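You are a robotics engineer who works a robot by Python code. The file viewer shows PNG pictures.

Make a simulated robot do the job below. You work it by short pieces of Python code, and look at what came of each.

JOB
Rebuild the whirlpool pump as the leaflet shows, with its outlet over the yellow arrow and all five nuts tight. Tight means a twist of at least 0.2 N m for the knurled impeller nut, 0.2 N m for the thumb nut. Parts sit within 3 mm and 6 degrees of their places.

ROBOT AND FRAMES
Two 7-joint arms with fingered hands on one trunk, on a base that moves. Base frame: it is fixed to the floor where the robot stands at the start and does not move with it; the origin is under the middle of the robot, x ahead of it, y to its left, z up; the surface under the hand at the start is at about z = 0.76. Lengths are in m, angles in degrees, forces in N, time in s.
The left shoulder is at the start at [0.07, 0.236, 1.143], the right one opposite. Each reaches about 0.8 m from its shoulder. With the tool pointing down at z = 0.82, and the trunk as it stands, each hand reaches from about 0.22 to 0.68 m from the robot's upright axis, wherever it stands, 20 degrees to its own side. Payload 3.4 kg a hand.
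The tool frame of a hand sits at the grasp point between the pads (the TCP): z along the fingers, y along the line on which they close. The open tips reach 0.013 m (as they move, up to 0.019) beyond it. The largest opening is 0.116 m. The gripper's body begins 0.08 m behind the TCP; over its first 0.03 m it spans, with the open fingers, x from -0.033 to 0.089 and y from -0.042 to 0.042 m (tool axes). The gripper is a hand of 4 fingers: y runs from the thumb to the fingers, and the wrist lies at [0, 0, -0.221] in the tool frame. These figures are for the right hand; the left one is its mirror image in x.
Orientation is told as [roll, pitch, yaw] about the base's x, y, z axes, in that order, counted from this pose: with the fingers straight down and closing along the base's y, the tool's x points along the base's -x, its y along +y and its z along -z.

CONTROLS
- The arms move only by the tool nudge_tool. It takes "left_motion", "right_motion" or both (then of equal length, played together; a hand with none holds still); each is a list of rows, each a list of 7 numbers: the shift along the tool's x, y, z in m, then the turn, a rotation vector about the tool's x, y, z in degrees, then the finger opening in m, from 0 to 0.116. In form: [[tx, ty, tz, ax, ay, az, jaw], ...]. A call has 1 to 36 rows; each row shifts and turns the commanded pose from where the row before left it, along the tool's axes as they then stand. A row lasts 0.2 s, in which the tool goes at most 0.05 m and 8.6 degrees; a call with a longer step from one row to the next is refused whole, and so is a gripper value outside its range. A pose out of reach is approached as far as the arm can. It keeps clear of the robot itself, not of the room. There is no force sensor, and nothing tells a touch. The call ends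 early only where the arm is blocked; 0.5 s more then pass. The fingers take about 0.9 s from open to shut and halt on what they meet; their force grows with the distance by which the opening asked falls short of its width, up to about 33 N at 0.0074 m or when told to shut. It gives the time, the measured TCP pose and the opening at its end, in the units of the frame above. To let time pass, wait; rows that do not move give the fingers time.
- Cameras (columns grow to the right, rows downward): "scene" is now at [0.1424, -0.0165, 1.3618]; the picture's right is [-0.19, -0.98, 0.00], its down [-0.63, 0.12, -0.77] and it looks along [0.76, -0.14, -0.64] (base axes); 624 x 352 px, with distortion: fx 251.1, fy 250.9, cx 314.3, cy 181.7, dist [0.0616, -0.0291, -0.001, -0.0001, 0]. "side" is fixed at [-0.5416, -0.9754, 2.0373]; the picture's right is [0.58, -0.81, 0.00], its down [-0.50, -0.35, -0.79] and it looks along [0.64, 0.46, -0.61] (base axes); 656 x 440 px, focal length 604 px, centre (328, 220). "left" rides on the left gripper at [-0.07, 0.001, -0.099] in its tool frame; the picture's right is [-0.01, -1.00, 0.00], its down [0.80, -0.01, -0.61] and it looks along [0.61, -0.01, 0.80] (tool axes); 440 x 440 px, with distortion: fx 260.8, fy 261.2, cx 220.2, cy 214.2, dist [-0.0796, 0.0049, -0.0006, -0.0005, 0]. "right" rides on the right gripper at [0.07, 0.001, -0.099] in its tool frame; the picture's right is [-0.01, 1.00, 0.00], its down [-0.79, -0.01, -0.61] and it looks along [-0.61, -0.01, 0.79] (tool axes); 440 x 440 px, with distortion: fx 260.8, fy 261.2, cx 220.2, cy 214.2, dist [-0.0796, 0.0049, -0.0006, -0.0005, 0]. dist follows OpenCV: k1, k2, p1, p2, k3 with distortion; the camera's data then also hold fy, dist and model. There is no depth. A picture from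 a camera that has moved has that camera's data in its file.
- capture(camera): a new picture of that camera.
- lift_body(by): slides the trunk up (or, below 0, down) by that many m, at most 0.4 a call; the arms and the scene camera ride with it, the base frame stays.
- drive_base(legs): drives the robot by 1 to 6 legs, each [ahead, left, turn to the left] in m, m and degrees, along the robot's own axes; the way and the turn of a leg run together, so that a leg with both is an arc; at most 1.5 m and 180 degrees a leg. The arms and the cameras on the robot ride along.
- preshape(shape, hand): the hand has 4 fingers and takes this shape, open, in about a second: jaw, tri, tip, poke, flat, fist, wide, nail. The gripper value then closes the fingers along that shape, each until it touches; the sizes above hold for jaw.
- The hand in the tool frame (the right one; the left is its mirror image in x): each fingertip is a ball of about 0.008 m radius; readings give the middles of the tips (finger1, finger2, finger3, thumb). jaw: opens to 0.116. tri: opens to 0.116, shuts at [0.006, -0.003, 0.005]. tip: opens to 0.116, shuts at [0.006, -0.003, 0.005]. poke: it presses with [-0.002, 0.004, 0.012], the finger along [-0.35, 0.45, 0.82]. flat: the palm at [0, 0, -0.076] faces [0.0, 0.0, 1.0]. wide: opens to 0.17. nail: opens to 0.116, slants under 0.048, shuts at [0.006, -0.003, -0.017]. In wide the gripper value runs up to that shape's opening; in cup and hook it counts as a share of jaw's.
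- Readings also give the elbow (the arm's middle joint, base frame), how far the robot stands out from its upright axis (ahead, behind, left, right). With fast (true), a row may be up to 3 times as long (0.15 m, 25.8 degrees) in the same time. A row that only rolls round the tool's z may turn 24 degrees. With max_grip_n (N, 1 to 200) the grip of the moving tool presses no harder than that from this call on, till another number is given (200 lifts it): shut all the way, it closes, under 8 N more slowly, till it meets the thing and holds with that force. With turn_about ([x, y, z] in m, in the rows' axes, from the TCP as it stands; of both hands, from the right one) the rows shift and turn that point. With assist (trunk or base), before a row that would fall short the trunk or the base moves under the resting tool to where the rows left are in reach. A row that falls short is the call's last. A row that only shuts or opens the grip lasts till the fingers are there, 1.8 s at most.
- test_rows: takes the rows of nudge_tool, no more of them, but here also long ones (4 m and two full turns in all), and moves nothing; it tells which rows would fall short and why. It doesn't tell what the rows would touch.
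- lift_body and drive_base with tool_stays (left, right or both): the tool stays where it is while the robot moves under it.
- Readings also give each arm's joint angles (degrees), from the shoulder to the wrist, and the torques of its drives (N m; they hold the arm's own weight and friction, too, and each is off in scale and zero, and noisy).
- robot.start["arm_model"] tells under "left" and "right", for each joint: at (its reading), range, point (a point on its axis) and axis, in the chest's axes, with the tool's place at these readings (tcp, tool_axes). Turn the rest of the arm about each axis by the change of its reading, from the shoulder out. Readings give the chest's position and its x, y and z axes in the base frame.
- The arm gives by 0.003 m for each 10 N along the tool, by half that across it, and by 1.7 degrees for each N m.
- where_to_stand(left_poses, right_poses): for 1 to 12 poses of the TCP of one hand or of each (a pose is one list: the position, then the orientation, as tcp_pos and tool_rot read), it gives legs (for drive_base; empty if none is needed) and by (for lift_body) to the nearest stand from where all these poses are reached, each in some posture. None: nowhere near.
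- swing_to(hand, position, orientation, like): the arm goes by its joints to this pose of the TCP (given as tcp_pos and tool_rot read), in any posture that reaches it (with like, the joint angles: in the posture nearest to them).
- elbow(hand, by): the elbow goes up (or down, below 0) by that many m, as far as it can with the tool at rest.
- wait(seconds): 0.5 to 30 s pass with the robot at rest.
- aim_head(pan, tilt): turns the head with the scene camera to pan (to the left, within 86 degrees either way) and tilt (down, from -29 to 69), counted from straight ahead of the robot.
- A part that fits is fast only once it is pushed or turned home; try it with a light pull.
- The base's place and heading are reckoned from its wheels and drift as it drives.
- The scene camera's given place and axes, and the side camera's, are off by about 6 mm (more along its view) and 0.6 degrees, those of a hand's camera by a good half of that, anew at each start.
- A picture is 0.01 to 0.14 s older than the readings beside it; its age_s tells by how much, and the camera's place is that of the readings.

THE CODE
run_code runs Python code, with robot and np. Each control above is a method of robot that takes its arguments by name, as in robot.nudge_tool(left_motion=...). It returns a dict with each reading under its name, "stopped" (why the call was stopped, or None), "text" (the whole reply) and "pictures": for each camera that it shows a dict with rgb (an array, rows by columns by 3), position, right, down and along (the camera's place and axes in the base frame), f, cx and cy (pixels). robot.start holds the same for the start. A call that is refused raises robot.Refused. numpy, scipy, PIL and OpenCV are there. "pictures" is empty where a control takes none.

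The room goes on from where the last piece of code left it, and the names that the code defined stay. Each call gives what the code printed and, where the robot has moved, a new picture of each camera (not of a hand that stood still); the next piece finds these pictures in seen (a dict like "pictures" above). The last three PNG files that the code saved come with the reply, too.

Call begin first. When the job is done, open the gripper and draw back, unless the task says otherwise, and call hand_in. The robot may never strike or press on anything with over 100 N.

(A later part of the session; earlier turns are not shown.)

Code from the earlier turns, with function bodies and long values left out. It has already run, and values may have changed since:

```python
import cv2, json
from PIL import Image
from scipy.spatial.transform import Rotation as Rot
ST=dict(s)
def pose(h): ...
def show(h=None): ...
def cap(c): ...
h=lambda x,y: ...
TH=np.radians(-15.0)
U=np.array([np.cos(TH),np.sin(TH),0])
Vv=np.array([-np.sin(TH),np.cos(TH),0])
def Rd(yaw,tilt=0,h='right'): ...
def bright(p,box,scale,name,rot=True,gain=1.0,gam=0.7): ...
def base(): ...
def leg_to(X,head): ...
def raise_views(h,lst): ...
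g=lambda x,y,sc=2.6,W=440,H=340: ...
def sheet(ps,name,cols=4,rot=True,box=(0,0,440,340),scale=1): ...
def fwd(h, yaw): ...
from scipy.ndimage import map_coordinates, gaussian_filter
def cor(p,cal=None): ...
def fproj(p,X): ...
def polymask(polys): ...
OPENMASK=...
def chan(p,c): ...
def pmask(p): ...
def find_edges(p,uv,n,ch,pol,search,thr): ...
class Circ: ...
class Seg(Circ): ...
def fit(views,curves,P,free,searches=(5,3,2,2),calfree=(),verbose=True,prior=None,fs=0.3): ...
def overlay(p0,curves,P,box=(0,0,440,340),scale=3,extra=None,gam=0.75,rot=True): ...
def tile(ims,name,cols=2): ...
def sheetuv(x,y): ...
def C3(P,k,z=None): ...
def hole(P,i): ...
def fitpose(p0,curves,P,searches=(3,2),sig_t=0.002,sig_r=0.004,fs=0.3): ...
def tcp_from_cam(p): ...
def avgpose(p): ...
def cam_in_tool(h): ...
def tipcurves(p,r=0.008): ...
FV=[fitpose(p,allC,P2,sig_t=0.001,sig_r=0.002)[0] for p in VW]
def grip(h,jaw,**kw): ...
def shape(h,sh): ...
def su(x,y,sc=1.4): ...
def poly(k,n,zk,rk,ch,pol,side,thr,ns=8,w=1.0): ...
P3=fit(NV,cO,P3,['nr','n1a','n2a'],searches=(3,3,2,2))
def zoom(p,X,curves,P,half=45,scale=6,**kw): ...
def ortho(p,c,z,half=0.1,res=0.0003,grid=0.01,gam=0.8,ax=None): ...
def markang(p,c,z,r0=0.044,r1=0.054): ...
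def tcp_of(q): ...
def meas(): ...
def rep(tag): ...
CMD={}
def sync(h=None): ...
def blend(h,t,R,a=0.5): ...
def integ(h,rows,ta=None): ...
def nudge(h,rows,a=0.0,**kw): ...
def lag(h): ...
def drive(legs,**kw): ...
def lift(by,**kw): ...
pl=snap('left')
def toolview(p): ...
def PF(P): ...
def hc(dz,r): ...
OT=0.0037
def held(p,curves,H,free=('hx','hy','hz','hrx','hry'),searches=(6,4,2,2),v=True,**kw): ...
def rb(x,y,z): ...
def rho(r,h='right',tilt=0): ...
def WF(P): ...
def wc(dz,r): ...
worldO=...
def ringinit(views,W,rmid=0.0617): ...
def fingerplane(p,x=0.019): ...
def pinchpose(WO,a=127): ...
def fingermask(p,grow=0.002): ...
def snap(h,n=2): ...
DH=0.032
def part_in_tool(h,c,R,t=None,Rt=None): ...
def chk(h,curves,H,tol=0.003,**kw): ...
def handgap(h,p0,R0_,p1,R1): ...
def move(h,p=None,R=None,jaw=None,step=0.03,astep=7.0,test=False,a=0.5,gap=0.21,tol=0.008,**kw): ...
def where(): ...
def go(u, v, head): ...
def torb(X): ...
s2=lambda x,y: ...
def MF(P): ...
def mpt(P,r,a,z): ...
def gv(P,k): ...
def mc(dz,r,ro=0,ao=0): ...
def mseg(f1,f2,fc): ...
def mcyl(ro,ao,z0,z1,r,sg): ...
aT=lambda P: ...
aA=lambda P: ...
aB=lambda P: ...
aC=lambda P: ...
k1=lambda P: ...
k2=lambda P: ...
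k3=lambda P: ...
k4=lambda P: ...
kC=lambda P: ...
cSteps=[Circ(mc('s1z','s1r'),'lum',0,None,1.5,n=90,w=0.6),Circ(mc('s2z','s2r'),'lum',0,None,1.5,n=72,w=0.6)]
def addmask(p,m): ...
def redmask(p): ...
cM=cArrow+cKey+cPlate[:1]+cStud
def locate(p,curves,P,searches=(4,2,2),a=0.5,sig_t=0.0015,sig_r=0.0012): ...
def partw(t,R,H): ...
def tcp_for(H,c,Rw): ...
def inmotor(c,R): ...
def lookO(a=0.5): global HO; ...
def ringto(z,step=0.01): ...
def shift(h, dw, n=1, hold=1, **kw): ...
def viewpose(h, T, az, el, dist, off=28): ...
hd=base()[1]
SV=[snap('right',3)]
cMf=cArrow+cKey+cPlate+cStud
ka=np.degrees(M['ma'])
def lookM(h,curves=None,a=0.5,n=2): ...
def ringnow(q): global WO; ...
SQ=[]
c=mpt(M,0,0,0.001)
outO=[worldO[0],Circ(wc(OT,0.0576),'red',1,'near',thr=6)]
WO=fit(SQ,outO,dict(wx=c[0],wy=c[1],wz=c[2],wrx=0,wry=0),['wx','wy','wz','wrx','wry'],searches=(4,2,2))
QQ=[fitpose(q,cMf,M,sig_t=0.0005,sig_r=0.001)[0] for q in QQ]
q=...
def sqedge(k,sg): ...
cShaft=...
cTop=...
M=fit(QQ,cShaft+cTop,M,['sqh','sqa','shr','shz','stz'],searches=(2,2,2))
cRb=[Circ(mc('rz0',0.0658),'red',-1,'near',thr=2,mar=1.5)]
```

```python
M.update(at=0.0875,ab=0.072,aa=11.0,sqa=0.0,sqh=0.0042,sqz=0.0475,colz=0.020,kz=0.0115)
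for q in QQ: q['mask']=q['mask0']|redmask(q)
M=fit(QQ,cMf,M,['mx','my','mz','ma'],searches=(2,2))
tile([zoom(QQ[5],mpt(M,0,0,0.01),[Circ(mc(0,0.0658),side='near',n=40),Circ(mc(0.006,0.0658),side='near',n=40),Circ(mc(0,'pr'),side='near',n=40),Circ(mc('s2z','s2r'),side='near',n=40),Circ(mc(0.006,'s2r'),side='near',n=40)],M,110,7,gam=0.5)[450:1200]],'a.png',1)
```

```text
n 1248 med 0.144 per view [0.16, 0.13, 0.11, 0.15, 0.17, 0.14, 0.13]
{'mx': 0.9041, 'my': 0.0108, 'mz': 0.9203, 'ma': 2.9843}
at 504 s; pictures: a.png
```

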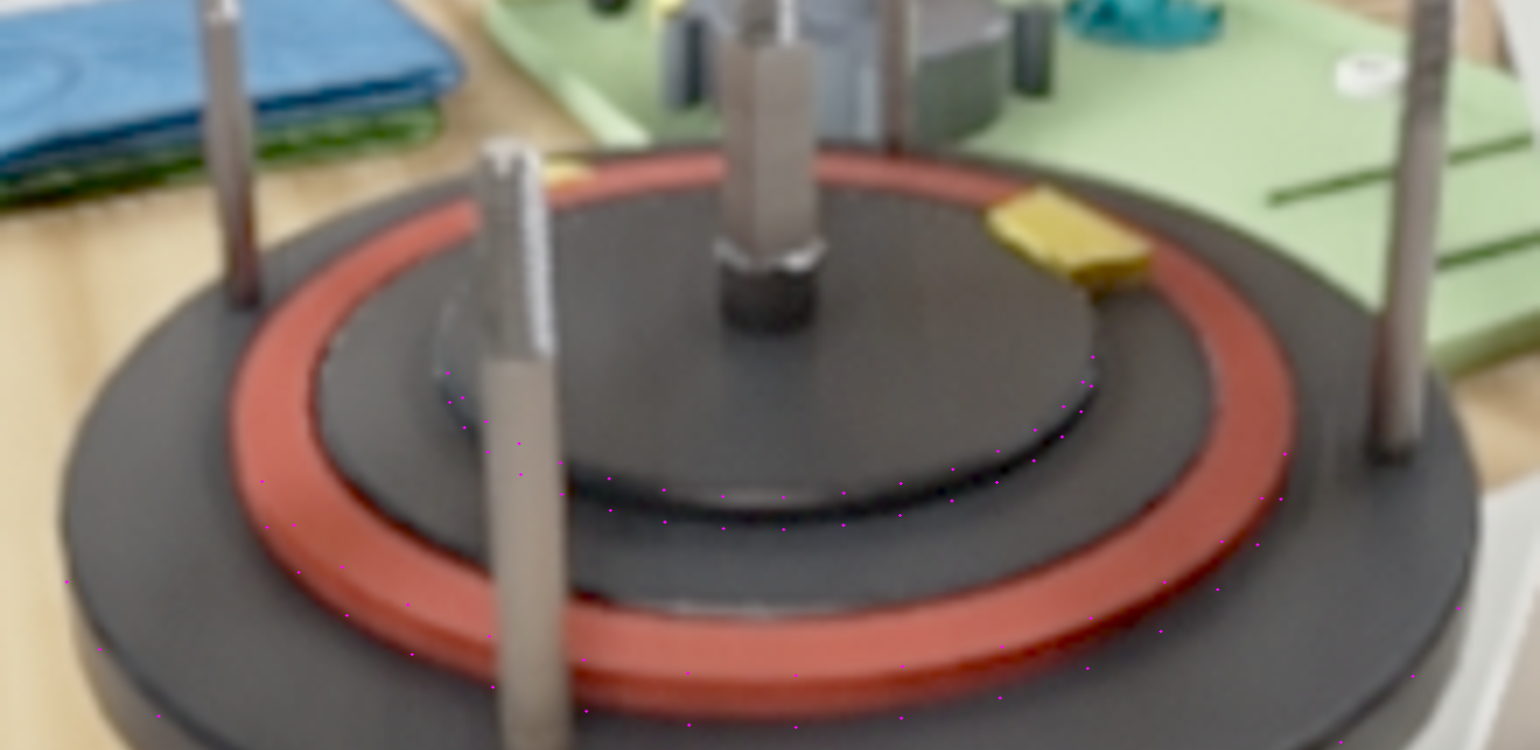

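```python
def orc(r):
    def fn(P,p):
        c,R=MF(P); return c+R@np.array([P['orx'],P['ory'],P['orz']]),r,R
    return fn
M.update(orx=-0.0007,ory=0.0002,orz=0.0062)
cOr=[Circ(orc(0.0658),'red',-1,'far',thr=6),Circ(orc(0.0576),'red',1,'near',thr=6)]
def circ3(c,R,r,dz,n=60):
    th=np.linspace(0,2*np.pi,n,endpoint=False); return c+np.c_[r*np.cos(th),r*np.sin(th),dz+0*th]@R.T
def fillp(q,X):
    m=np.zeros((440,440),np.uint8); X=X[(X-q['position'])@q['along']>0.01]
    if len(X)>2: cv2.fillConvexPoly(m,cv2.convexHull(np.round(fproj(q,X)).astype(np.int32)),1)
    return m>0
def partmask(q,c,R,ro,z0,z1,ri=0,grow=3):
    m=fillp(q,np.r_[circ3(c,R,ro,z0),circ3(c,R,ro,z1)])
    if ri: m&=~(fillp(q,circ3(c,R,ri,z0))&fillp(q,circ3(c,R,ri,z1)))
    return cv2.dilate(m.astype(np.uint8),np.ones((2*grow+1,2*grow+1),np.uint8))>0
def handmask_other(q,h,grow=0.003):
    # the fingers and body of hand h in another camera's picture
    t,R=pose(h); m=np.zeros(q['rgb'].shape[:2],np.uint8)
    segs=[]
    for tp in np.array(ST[h+'_fingertips']):
        sg=np.sign(tp[1]); ya=abs(tp[1]); py=np.interp(ya,[0.008,0.014,0.023,0.038,0.066,0.08],[0.039,0.043,0.048,0.052,0.058,0.064]); pz=np.interp(ya,[0.008,0.038,0.066],[-0.031,-0.038,-0.04])
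        segs+=[(tp,0.0085,np.array([tp[0],sg*py,pz]),0.0125),(np.array([tp[0],sg*py,pz]),0.0125,np.array([tp[0],sg*0.03,-0.085]),0.012)]
    segs+=[(np.array([0,0,-0.115]),0.05,np.array([0,0,-0.22]),0.05)]
    for A,ra,B,rb_ in segs:
        for f in np.linspace(0,1,12):
            X=t+R@(A+(B-A)*f); d=(X-q['position'])@q['along']
            if d>0.02:
                uv=fproj(q,X[None])[0]
                if np.abs(uv).max()<3000: cv2.circle(m,(int(uv[0]),int(uv[1])),int((ra+(rb_-ra)*f+grow)/d*q['f']),1,-1)
    return m>0
t,R=viewpose('right',mpt(M,0,0,0.02),hd+75,24,0.33); print(torb(t))
move('right',mpt(M,0,0,0.12),Rd(hd+90)); move('right',t+[0,0,0.06],R); move('right',t,R)
RD=Rd(ka+180,0,'left')
print(move('left',mpt(M,0,0,0.17),RD,test=True))
move('left',mpt(M,0,0,0.17),RD,step=0.02,astep=4,gap=0.18)
move('left',mpt(M,0,0,0.105),RD,step=0.015,gap=0.18); show()
pl_=snap('left',2); pr_=snap('right',2)
tile([overlay(pl_,cM+cOr,M,scale=2,gam=0.6),overlay(pr_,cMf+cOr,M,scale=2,gam=0.6)],'a.png')
```

```text
[ 0.4251 -0.1811  1.0344]
every row is in reach gap 0.182
Traceback (most recent call last):
  File "code62", line 38, in <module>
    move('left',mpt(M,0,0,0.105),RD,step=0.015,gap=0.18); show()
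    ~~~~^^^^^^^^^^^^^^^^^^^^^^^^^^^^^^^^^^^^^^^^^^^^^^^^
  File "code46", line 19, in move
    assert g>=min(gap,handgap(h,p0,Ra,p0,Ra)-0.001),'hands too close %.3f'%g
           ^^^^^^^^^^^^^^^^^^^^^^^^^^^^^^^^^^^^^^^^
AssertionError: hands too close 0.176
at 516 s; pictures: scene, right, left, side
```

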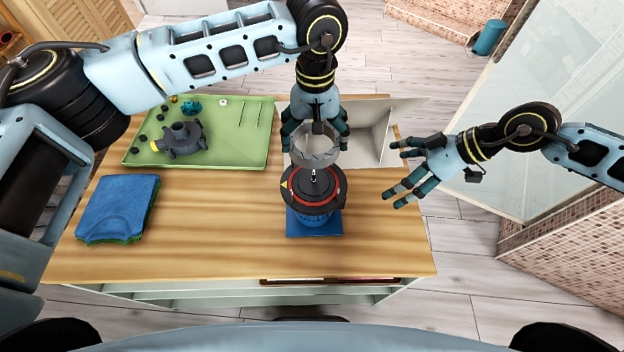

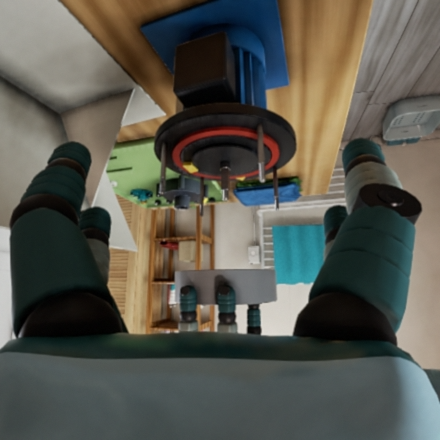

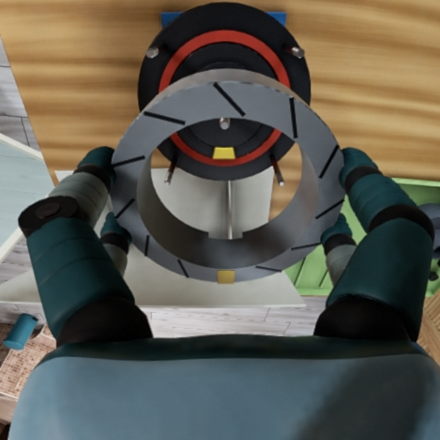

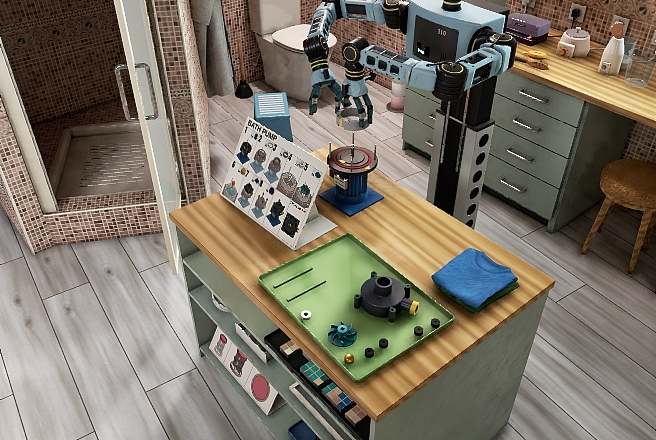

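```python
DG=dict(l0=32.0,l1=18.0,lr0=0.0445,lr1=0.0555,lw=0.0006,mw=0.0045)
def dcurves(F,G=None):
    def pt(P,r,a,z=DH):
        c,R=F(P); a=np.radians(a); return c+R@np.array([r*np.cos(a),r*np.sin(a),z])
    def cc(dz,r):
        def fn(P,p):
            c,R=F(P); return c+R[:,2]*dz,r,R
        return fn
    L=[]
    for k in range(11):
        for sg in(1,-1):
            def fn(P,p,k=k,sg=sg):
                g=G or P; A=pt(P,g['lr0'],g['l0']+30*k); B=pt(P,g['lr1'],g['l1']+30*k); o=np.cross(B-A,F(P)[1][:,2]); o*=sg/np.linalg.norm(o)
                return A+o*g['lw'],B+o*g['lw'],o
            L.append(Seg(fn,'lum',1,None,4,n=4))
    for sg in(1,-1):
        def fn(P,p,sg=sg):
            g=G or P; c,R=F(P); return c+R@[0.043,sg*g['mw'],DH],c+R@[0.0555,sg*g['mw'],DH],sg*R[:,1]
        L.append(Seg(fn,'yel',-1,None,5,n=5))
    C=[Circ(cc(DH,0.0558),'rgb',0,'far',thr=4),Circ(cc(DH,0.0426),'rgb',0,'near',thr=4),Circ(cc(0,0.0426),'rgb',0,'far',thr=4,w=0.7),Circ(cc(0,0.0558),'rgb',0,'near',thr=4,w=0.7)]
    return L,C
Wd=dict(wx=P3['dx'],wy=P3['dy'],wz=P3['dz']-DH,wrx=0,wry=0,wrz=np.radians(-67.7))
# line ends read from the top view
cx,cy=367,1099
ang=lambda x,y:(np.degrees(np.arctan2(cx-x,cy-y))+52.7)%360; rad=lambda x,y:np.hypot(x-cx,y-cy)*0.0003
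print([(round(ang(*q),1),round(rad(*q),4)) for q in [(439,971),(421,925),(367,951),(326,922),(514,1100),(547,1059)]])
```

```text
[(np.float64(23.3), np.float64(0.0441)), (np.float64(35.5), np.float64(0.0547)), (np.float64(52.7), np.float64(0.0444)), (np.float64(65.7), np.float64(0.0545)), (np.float64(322.3), np.float64(0.0441)), (np.float64(335.2), np.float64(0.0553))]
at 516 s; pictures: none, as the robot has not moved
```

```python
DG.update(l0=22.7,l1=35.5,lr0=0.0442,lr1=0.0548)
L,C=dcurves(WF)
Wd=fit(FV[12:],L+C[:2],dict(Wd,**DG),['l0','l1','lw','mw','wrz'],searches=(2,2,2)); DG={k:Wd[k] for k in DG}
Lh,Ch=dcurves(PF,DG); heldD=Lh+Ch
Lw,Cw=dcurves(WF,DG); worldD=Lw+Cw
HD=dict(hx=0,hy=0,hz=0.025,hrx=0,hry=0,hrz=np.pi)
FREE6=('hx','hy','hz','hrx','hry','hrz')
HD=held(pl,heldD,HD,FREE6,searches=(4,2,2))
move('left',mpt(M,0,0,0.105),RD,step=0.015,gap=0.15)
def wparams(c,R):
    ez=R[:,2]; ax=np.cross([0,0,1],ez); rv=ax/(np.linalg.norm(ax)+1e-12)*np.arcsin(np.linalg.norm(ax)); Rz=Rot.from_rotvec(rv).as_matrix().T@R
    return dict(wx=c[0],wy=c[1],wz=c[2],wrx=rv[0],wry=rv[1],wrz=np.arctan2(Rz[1,0],Rz[0,0]))
W6=['wx','wy','wz','wrx','wry','wrz']
def lookD(a=0.5,both=True):
    global HD,qs
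    p=snap('left',2); HD=held(p,heldD,HD,FREE6,searches=(3,2),v=False); m0=p['mask']
    c,R=partw(*p['tcp'],HD); p['mask']=m0|partmask(cor(p),c,R,0.0558,0,DH,0.0426)
    t,Rt=locate(p,cM+cOr,M,a=a); ql=locate.q; ql['mask']=m0; c,R=partw(t,Rt,HD); d,tl,an=inmotor(c,R)
    print('L: diffuser',np.round(d*1e3,2),'tilt %.2f ang %.2f res %.2f'%(tl,an,locate.m),'corr',np.round(locate.x[:3]*1e3,1),'hz %.1f'%(HD['hz']*1e3),'lag',lag('left')[0]); qs=[ql]
    if both:
        p=snap('right',2); m0=pmask(p)|handmask_other(cor(p),'left'); p['mask']=m0|partmask(cor(p),c,R,0.0558,0,DH)
        locate(p,cMf+cOr,M,a=0); qr=locate.q; qr['mask']=m0; qs.append(qr)
        Wq=fit([ql,qr],worldD,wparams(c,R),W6,searches=(3,2),verbose=False); c,R=WF(Wq); d,tl,an=inmotor(c,R); print('   both   ',np.round(d*1e3,2),'tilt %.2f ang %.2f'%(tl,an),[round(float(np.median(np.abs(np.concatenate([r for o,r in zip(fit.obs,fit.r) if o[0]==i])))),2) for i in (0,1)])
    lookD.W=wparams(c,R); return c,R,d,an
c,R,d,an=lookD(); print(HD)
tile([overlay(qs[0],worldD+cM+cOr,dict(M,**lookD.W),scale=2.2,gam=0.6),zoom(qs[1],mpt(M,0,0,0.05),worldD+cMf+cOr,dict(M,**lookD.W),90,4.5,gam=0.6)],'a.png')
```

```text
n 1603 med 0.161 per view [0.17, 0.18, 0.15, 0.1, 0.27, 0.14, 0.18, 0.14, 0.15, 0.16, 0.23, 0.19]
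{'l0': 22.3547, 'l1': 35.34, 'lw': 0.0012, 'mw': 0.0049, 'wrz': -1.1813}
held mm [-0.1  -0.55 25.56] deg [ -0.24   0.44 180.14] res 0.33 167
L: diffuser [ 0.14  2.01 78.16] tilt 0.61 ang 0.06 res 0.12 corr [-0.3  0.4 -1.2] hz 25.0 lag [ 0.7 -1.4  1.2]
   both    [ 0.19  2.09 78.01] tilt 0.51 ang 0.08 [0.36, 0.39]
{'hx': np.float64(0.000495002016368229), 'hy': np.float64(-0.000224064019805248), 'hz': np.float64(0.025029597445002078), 'hrx': np.float64(0.009325898030391362), 'hry': np.float64(0.010258574814758009), 'hrz': np.float64(3.1404660661647914)}
at 517 s; pictures: scene, left, side, a.png
```

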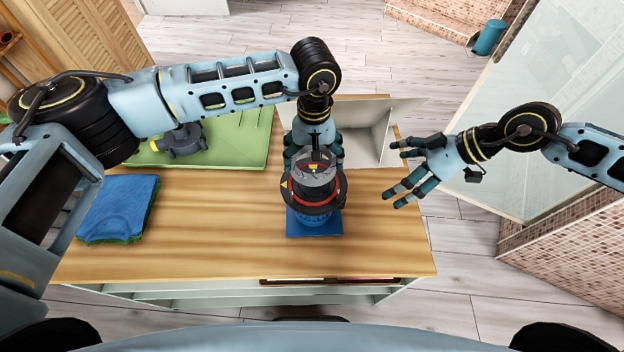

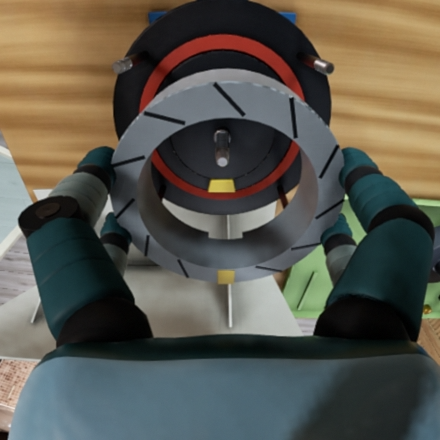

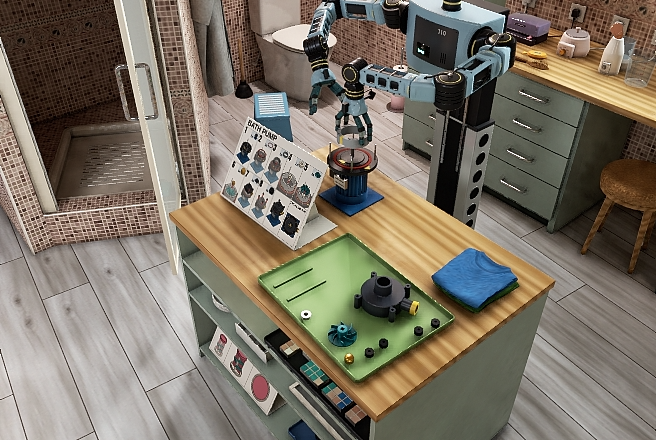

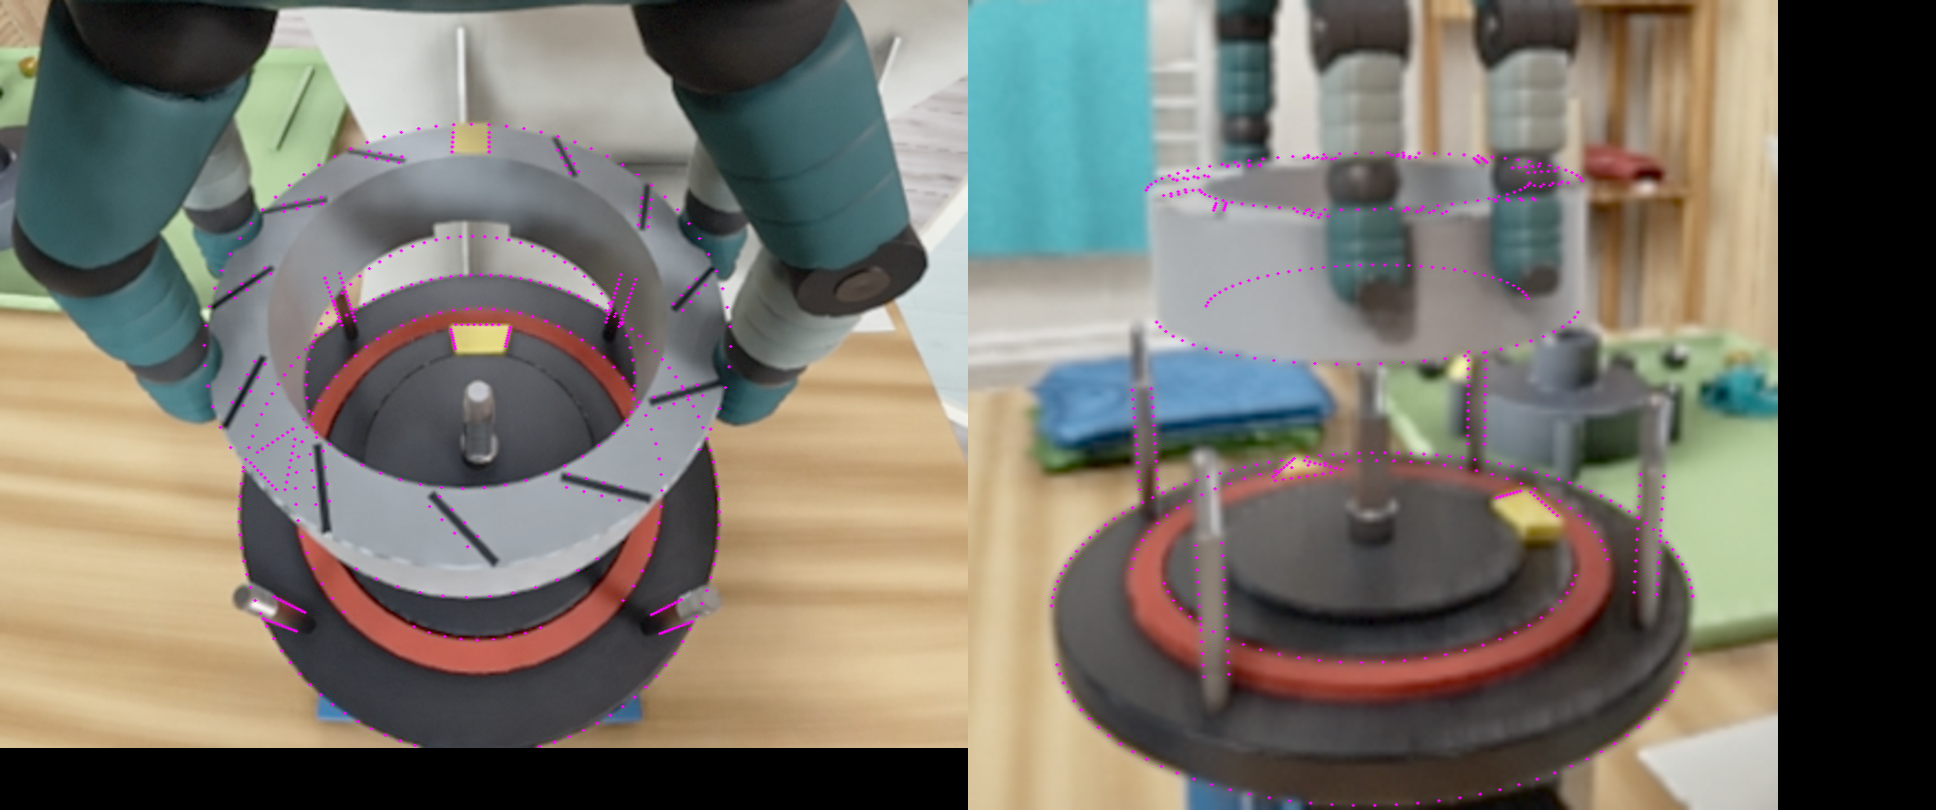

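```python
DG['lw']=0.0008
def partto(h,H,z,ang=0.0,off=(0,0),step=0.01,**kw):
    o,Rm=MF(M); t,R=tcp_for(H,o+Rm@[off[0],off[1],z],Rm@Rot.from_euler('z',ang,degrees=True).as_matrix()); return move(h,t,R,step=step,astep=4,a=0,gap=0.15,**kw)
partto('left',HD,0.045); c,R,d,an=lookD(both=False)
partto('left',HD,0.022,step=0.006); c,R,d,an=lookD()
partto('left',HD,0.0145,step=0.003); c,R,d,an=lookD(0.3)
for i in range(8):
    if np.hypot(*d[:2])<0.0004: break
    e=mpt(M,0,0,0.0145)-c; e[2]*=0.5; shift('left',0.7*e); c,R,d,an=lookD(0.0,both=False)
tile([overlay(qs[0],worldD+cM+cOr,dict(M,**lookD.W),scale=3,gam=0.6)],'a.png',1)
```

```text
L: diffuser [ 0.42 -1.16 44.42] tilt 0.24 ang 0.42 res 0.16 corr [ 0.  -0.4 -0.3] hz 24.9 lag [0.5 0.7 0.1]
L: diffuser [ 1.14 -2.65 20.86] tilt 0.34 ang -0.08 res 0.24 corr [ 0.7 -0.5 -1. ] hz 25.1 lag [-0.2  1.5  1.3]
   both    [ 1.19 -2.59 20.7 ] tilt 0.49 ang -0.14 [0.32, 0.32]
L: diffuser [-0.3   0.33 15.18] tilt 0.59 ang -0.12 res 0.21 corr [ 0.3 -0.4 -0.8] hz 25.2 lag [0.1 0.6 1.1]
   both    [-0.31  0.33 15.13] tilt 0.63 ang -0.15 [0.3, 0.22]
L: diffuser [ 0.03 -0.87 14.56] tilt 0.63 ang -0.14 res 0.21 corr [-0.   0.3 -1.5] hz 25.2 lag [ 0.6 -0.3  1.7]
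L: diffuser [ 0.27  0.19 14.57] tilt 0.72 ang -0.18 res 0.21 corr [ 0.8 -0.2 -1. ] hz 25.3 lag [-0.3  0.4  1.8]
at 524 s; pictures: scene, left, side, a.png
```

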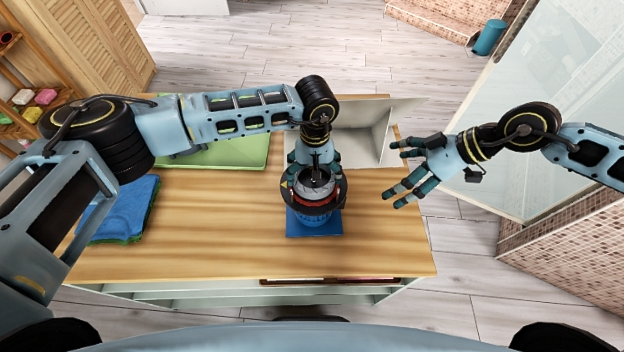

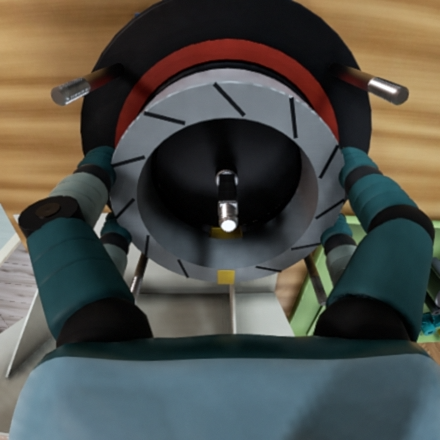

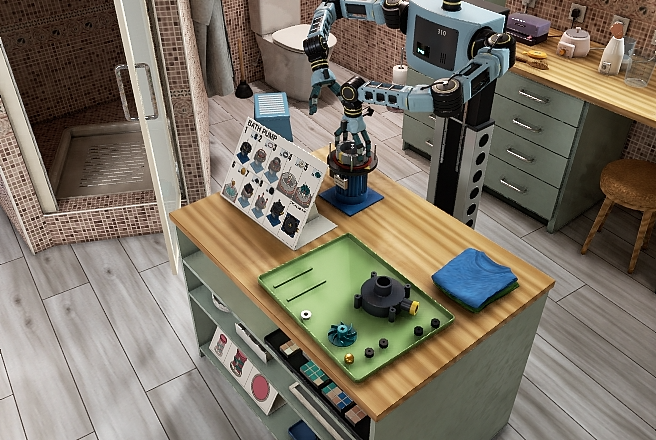

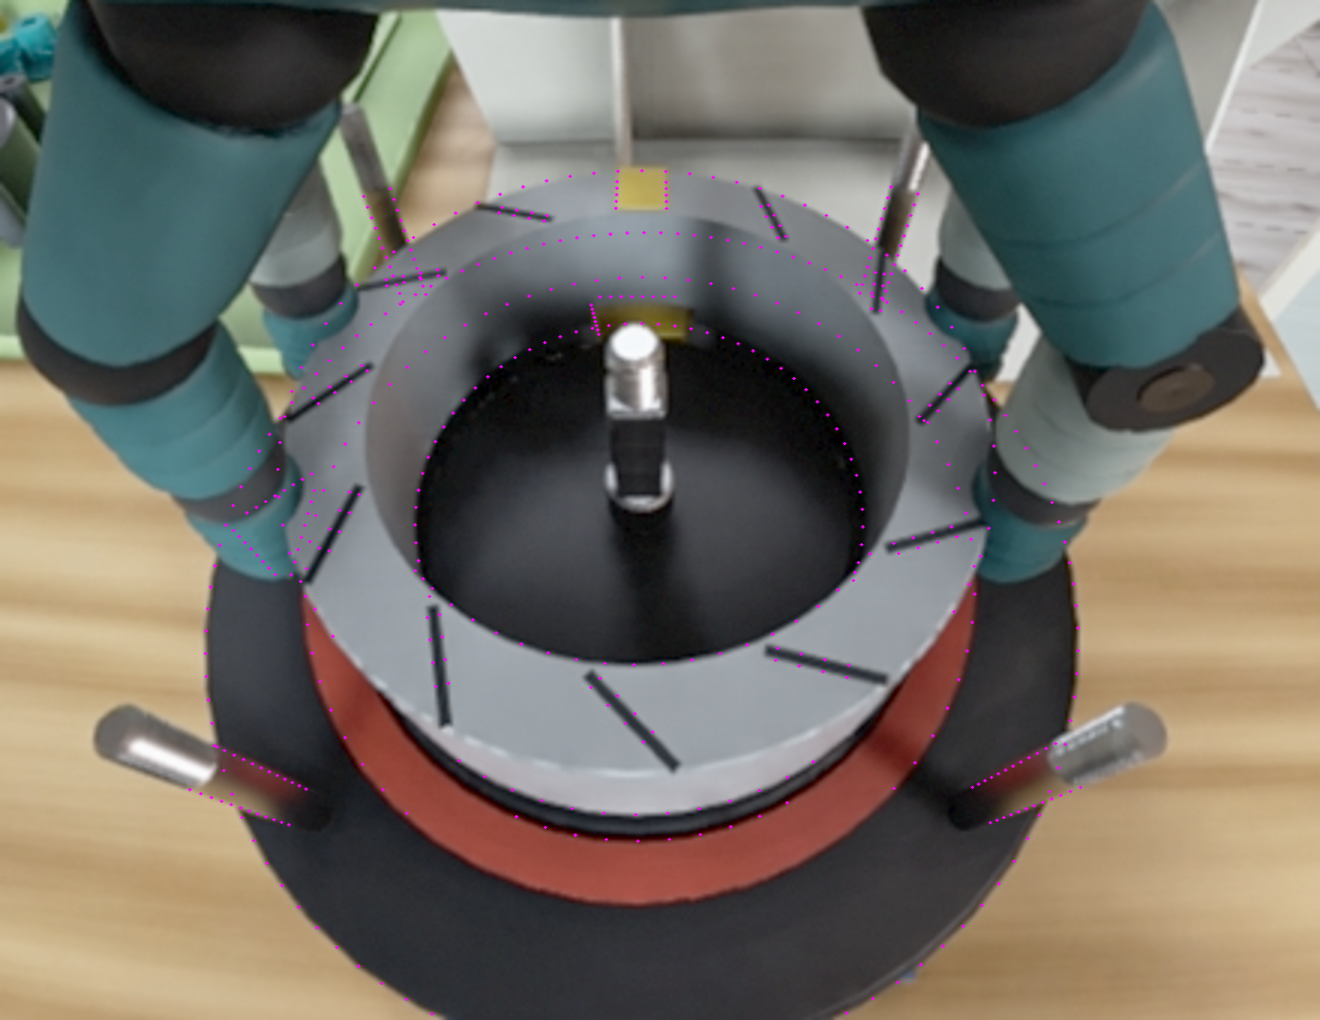

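```python
for i in range(4):
    e=mpt(M,0,0,0)-c; e[2]=-0.0025; e[:2]*=0.5; shift('left',e,2); c,R,d,an=lookD(0.0,both=(i==3))
print(ST['left_joint torques'],ST['left_fingertips'])
tile([zoom(qs[1],mpt(M,0,0,0.02),[],M,85,8,gam=0.6)[250:1100]],'a.png',1)
```

```text
L: diffuser [-0.28  0.14 11.63] tilt 0.68 ang -0.16 res 0.20 corr [ 0.1 -0.  -1.5] hz 25.3 lag [1.2 0.3 1.7]
L: diffuser [0.12 0.1  8.93] tilt 0.71 ang -0.15 res 0.21 corr [ 0.8 -0.9 -1. ] hz 25.3 lag [1.  0.3 0.9]
L: diffuser [0.32 0.03 7.21] tilt 0.59 ang -0.21 res 0.19 corr [ 0.8 -0.4 -1. ] hz 25.4 lag [-1.3  1.1  1.1]
L: diffuser [0.39 0.04 7.14] tilt 0.60 ang -0.20 res 0.21 corr [ 0.8 -0.4 -1. ] hz 25.2 lag [-1.5  1.1  3.3]
   both    [ 0.4  -0.22  7.2 ] tilt 0.06 ang -0.19 [0.3, 0.22]
[9.97, -0.8, 3.77, 1.34, -0.03, -0.23, -0.03] [[-0.0186, 0.058, 0.0055], [0.0183, 0.0592, 0.0048], [0.0191, -0.058, 0.005], [-0.0184, -0.0574, 0.0051]]
at 529 s; pictures: scene, left, side, a.png
```

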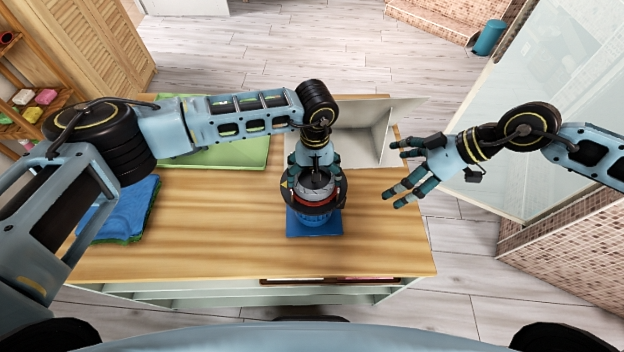

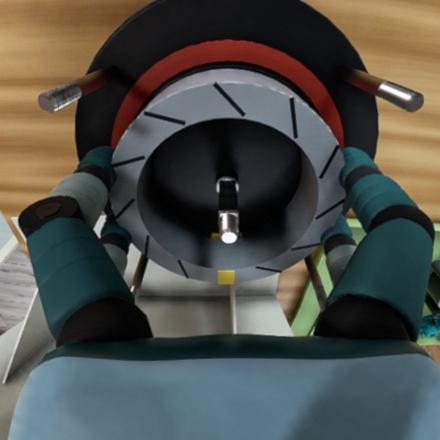

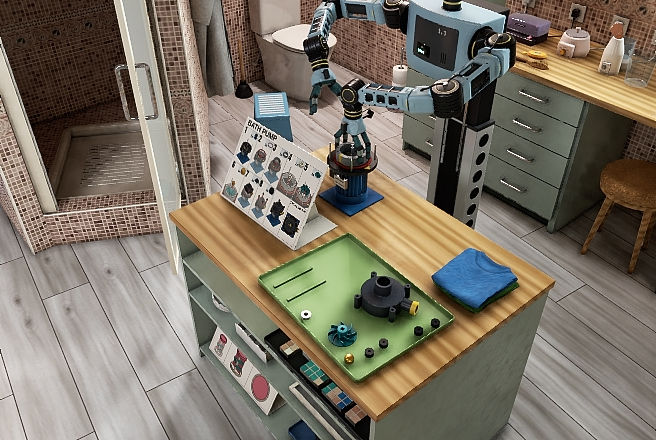

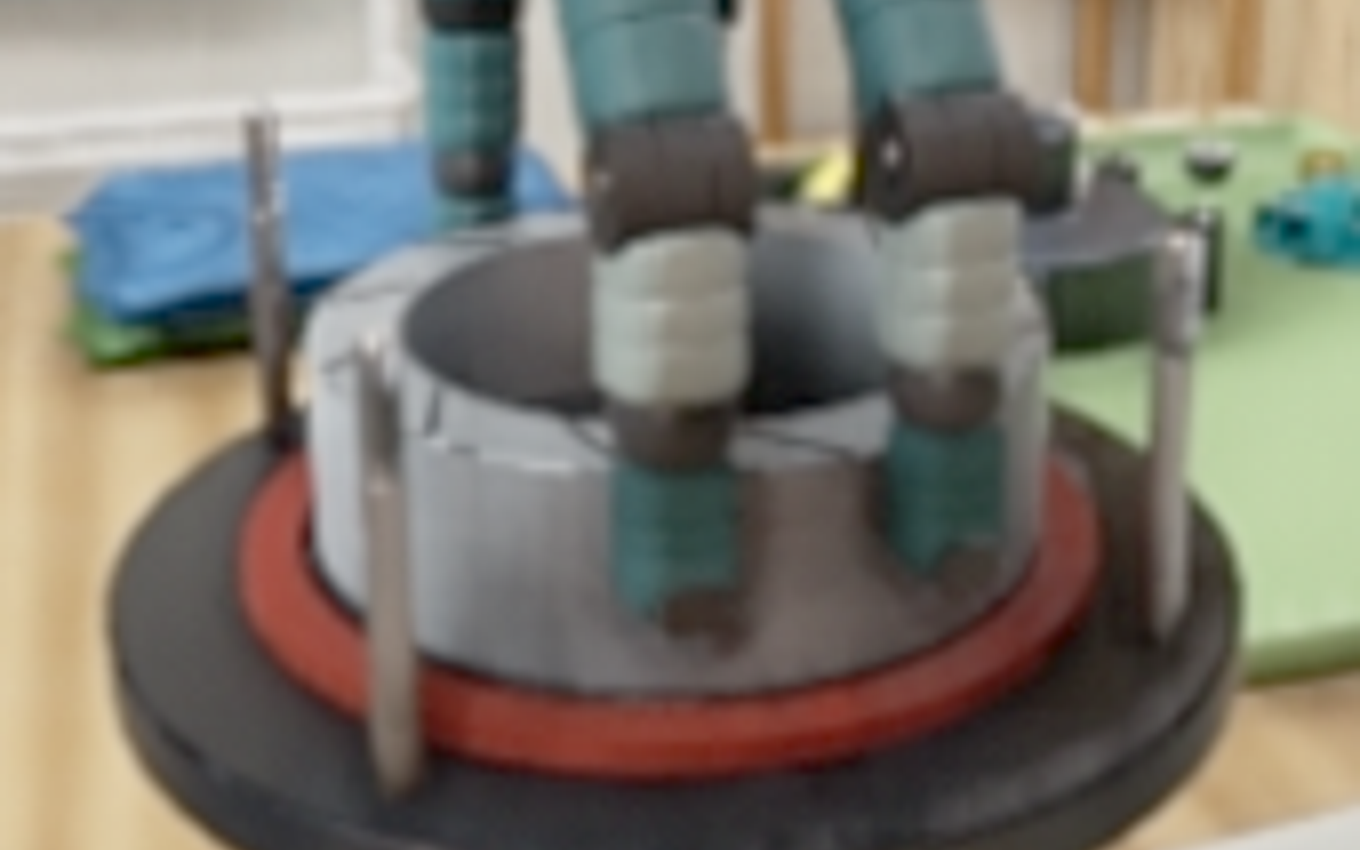

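```python
shift('left',[0,0,0.002]); grip('left',0.125); shift('left',[0,0,0.08],6); shape('left','jaw')
p=snap('left',3); c,R=WF(lookD.W); p['mask']=pmask(p)|partmask(cor(p),c,R,0.0558,0,DH,0.0426); locate(p,cM+cOr,M,a=0.5); ql=locate.q; ql['mask']=OPENMASK['left']
move('left',rb(0.36,0.22,1.10),rho(160,'left'))
t,R=viewpose('right',mpt(M,0,0,0.02),hd+150,42,0.23)
move('right',mpt(M,0,0,0.14)-0.05*fwd('right',hd+90),Rd(hd+110,10)); move('right',t,R)
p=snap('right',3); c,R=WF(lookD.W); p['mask']=pmask(p)|partmask(cor(p),c,R,0.0558,0,DH,0.0426); locate(p,cM+cOr,M,a=0.5); qr=locate.q; qr['mask']=OPENMASK['right']
Wq=fit([ql,qr],worldD,lookD.W,W6,searches=(3,2)); dD,tl,an=inmotor(*WF(Wq)); print(dD,tl,an)
tile([zoom(ql,mpt(M,0,0,0.02),[],M,120,3.6,gam=0.6),zoom(qr,mpt(M,0,0,0.02),[],M,120,3.6,gam=0.6)],'a.png')
```

```text
n 397 med 0.252 per view [0.24, 0.29]
{'wx': 0.9042, 'wy': 0.0111, 'wz': 0.9273, 'wrx': 0.0065, 'wry': 0.0002, 'wrz': 2.98}
[ 0.     -0.0003  0.007 ] 0.3702369718289596 -0.24471379957259834
at 541 s; pictures: scene, right, left, side, a.png
```

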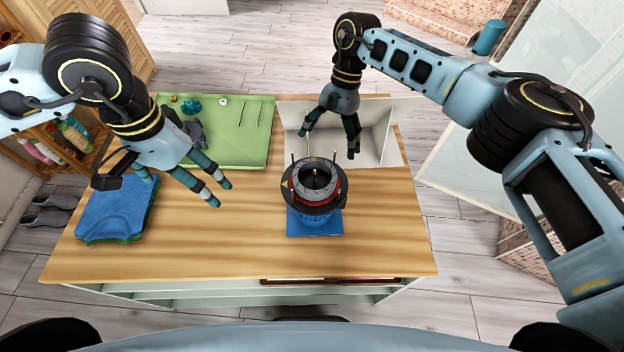

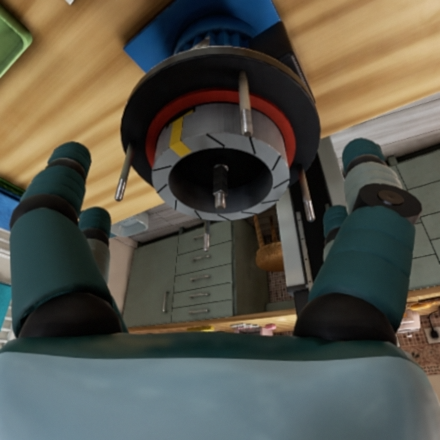

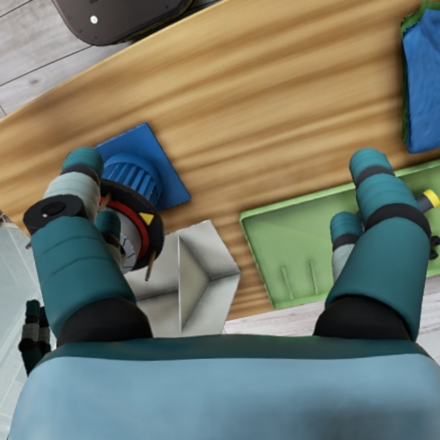

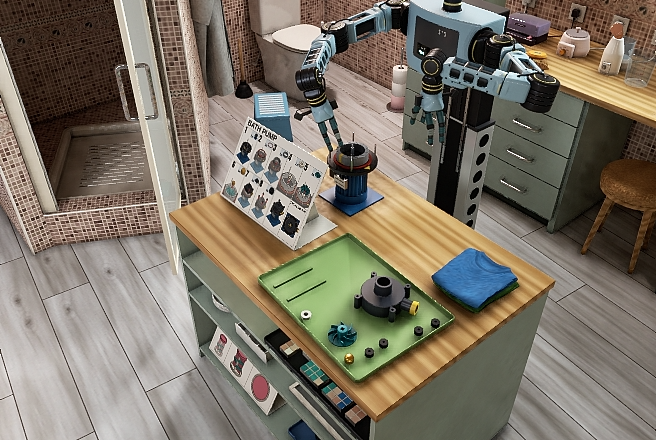

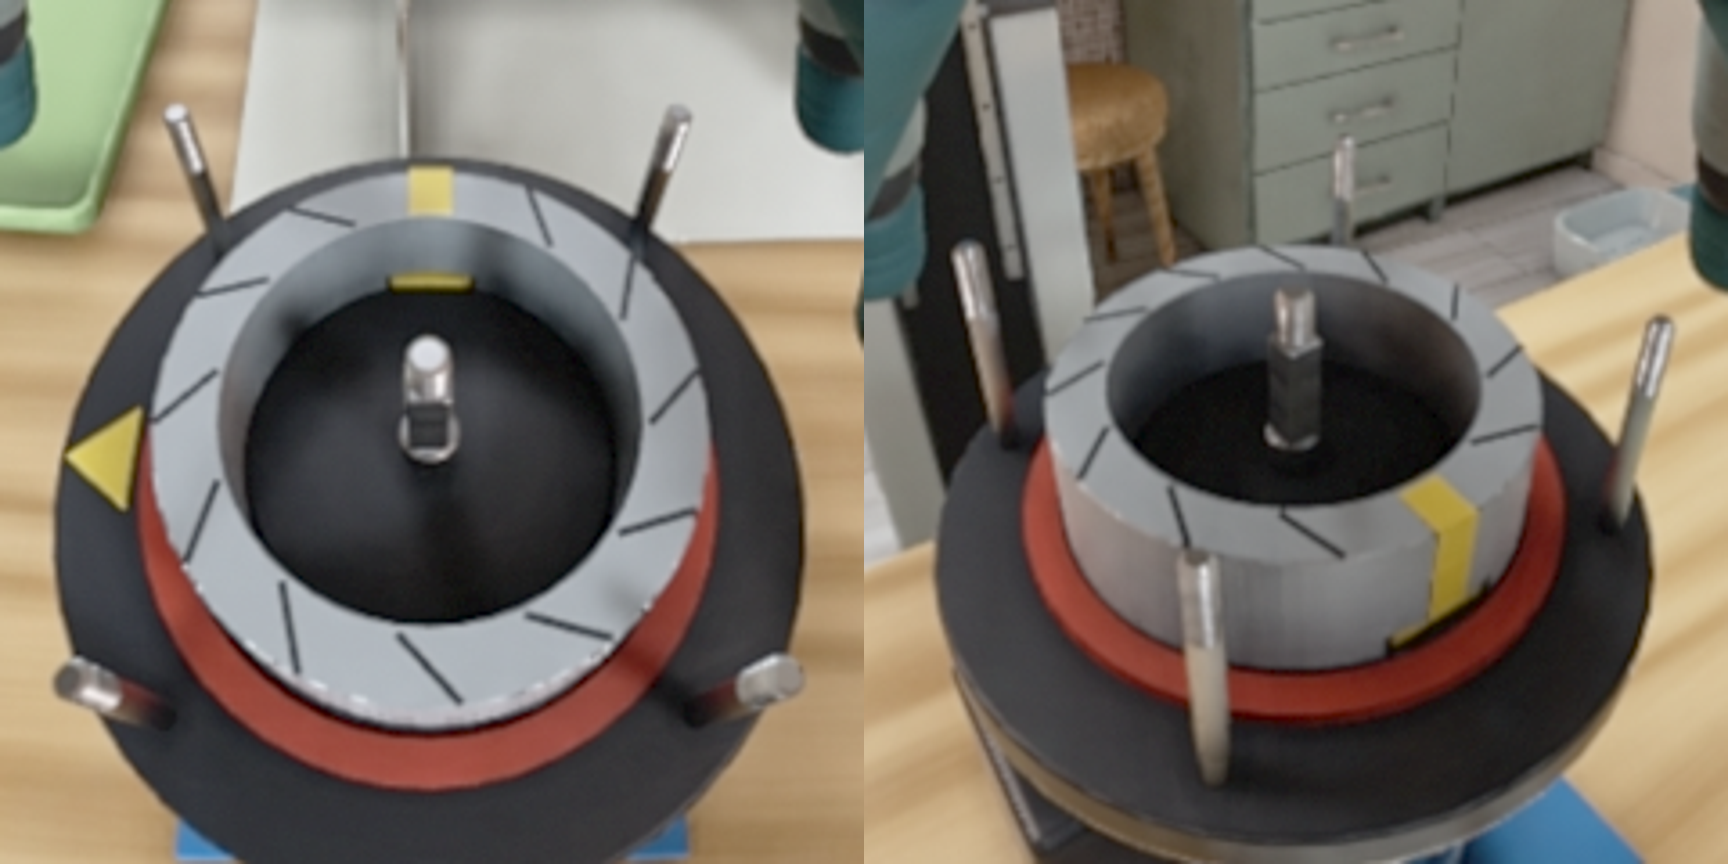

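```python
def carry(z=1.10,step=0.03):
    for h,y,r in(('right',-0.16,25),('left',0.16,160)):
        t=CMD[h][0]
        if t[2]<z-0.05: move(h,[t[0],t[1],z-0.03],step=step,gap=0.15)
        move(h,rb(0.39,y,z),rho(r,h),step=step,gap=0.15,astep=7 if step>0.02 else 4)
carry()
ORG=np.zeros(3); TB=dict(u0=0.365,u1=1.11,v0=-0.48,v1=0.575)
def uv_(X): X=np.asarray(X)-ORG; return np.array([X@U,X@Vv,X[2]])
def xy_(u,v,z=0): return ORG+u*U+v*Vv+np.array([0,0,z])
def tframe(P): a=P['ta']; u=np.array([np.cos(a),np.sin(a),0]); v=np.array([-u[1],u[0],0]); return np.array([P['tx'],P['ty'],0.762])-0.74*u-0.05*v,u,v
def tedge(i):
    def fn(P,p):
        o,u,v=tframe(P); cs=[o+P[a]*u+P[b]*v for a,b in(('u0','v0'),('u1','v0'),('u1','v1'),('u0','v1'))]; return cs[i],cs[(i+1)%4],[-v,u,v,-u][i]
    return fn
cT=[Seg(tedge(i),'yel',-1,None,4,n=40) for i in range(4)]
def fixtable(free=('tx','ty','ta'),span=0.08):
    global TH,U,Vv,ORG
    p=cap('scene'); p['hand']='scene'; c=xy_(0.74,0.05); P=dict(TB,tx=c[0],ty=c[1],ta=TH); Y=np.clip(chan(p,'yel'),0,45); best=None; th=np.linspace(0,2*np.pi,24)
    for da in np.radians(np.arange(-6,6.1,1)):
        Q=dict(P,ta=TH+da); Xi=np.concatenate([cu.pts(Q,p,th,-0.015)[0] for cu in cT]); Xo=np.concatenate([cu.pts(Q,p,th,0.015)[0] for cu in cT])
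        for dx in np.arange(-span,span+.001,0.01):
            for dy in np.arange(-span,span+.001,0.01):
                a=fproj(p,Xi+[dx,dy,0]);b=fproj(p,Xo+[dx,dy,0]); sc_=(map_coordinates(Y,a.T[::-1],order=0,mode='nearest')-map_coordinates(Y,b.T[::-1],order=0,mode='nearest')).mean()
                if best is None or sc_>best[0]: best=(sc_,dx,dy,da)
    P.update(tx=P['tx']+best[1],ty=P['ty']+best[2],ta=TH+best[3]); P=fit([p],cT,P,list(free),searches=(5,3,2),verbose=False,fs=0.5)
    old=uv_(base()[0]); o,U,Vv=tframe(P); dA=np.degrees(P['ta']-TH); TH=P['ta']; ORG=o*[1,1,0]
    print('table fix: shift',np.round(uv_(base()[0])-old,3)[:2],'turn %.1f'%dA,'score %.1f'%best[0],'n',len(np.concatenate(fit.r))); where(); fixtable.p=p; fixtable.P=P; return P
def where(): b,hd=base(); q=uv_(b); print('at u,v,head',round(q[0],3),round(q[1],3),round((hd-np.degrees(TH)+90)%360-90,1),'t',ST['time_s'])
def go(u,v,head):
    dx,dy,da=leg_to(xy_(u,v),head+np.degrees(TH)); a=np.radians(da)
    if abs(a)>1e-3:
        M_=np.array([[np.sin(a),np.cos(a)-1],[1-np.cos(a),np.sin(a)]])/a; dx,dy=np.linalg.solve(M_,[dx,dy])
    r=drive([[dx,dy,da]]); assert not r.get('stopped'); return r
P=fixtable(('tx','ty','ta','u0','v1')); print({k:round(float(v),3) for k,v in P.items()})
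TB.update(u0=P['u0'],v1=P['v1'])
MT=(uv_(MF(M)[0]),M['ma']-TH); print('motor in table',MT[0],np.degrees(MT[1]))
Image.fromarray(overlay(fixtable.p,cT,P,box=(0,0,624,352),scale=2,rot=False)).save('a.png')
```

```text
table fix: shift [ 0.039 -0.022] turn 3.5 score 26.5 n 132
at u,v,head 1.377 0.239 179.0 t 547.5
{'u0': 0.369, 'u1': 1.11, 'v0': -0.48, 'v1': 0.571, 'tx': 0.698, 'ty': -0.153, 'ta': -0.201}
motor in table [0.9092 0.2514 0.9203] 182.49257099375902
at 548 s; pictures: scene, right, left, side, a.png
```

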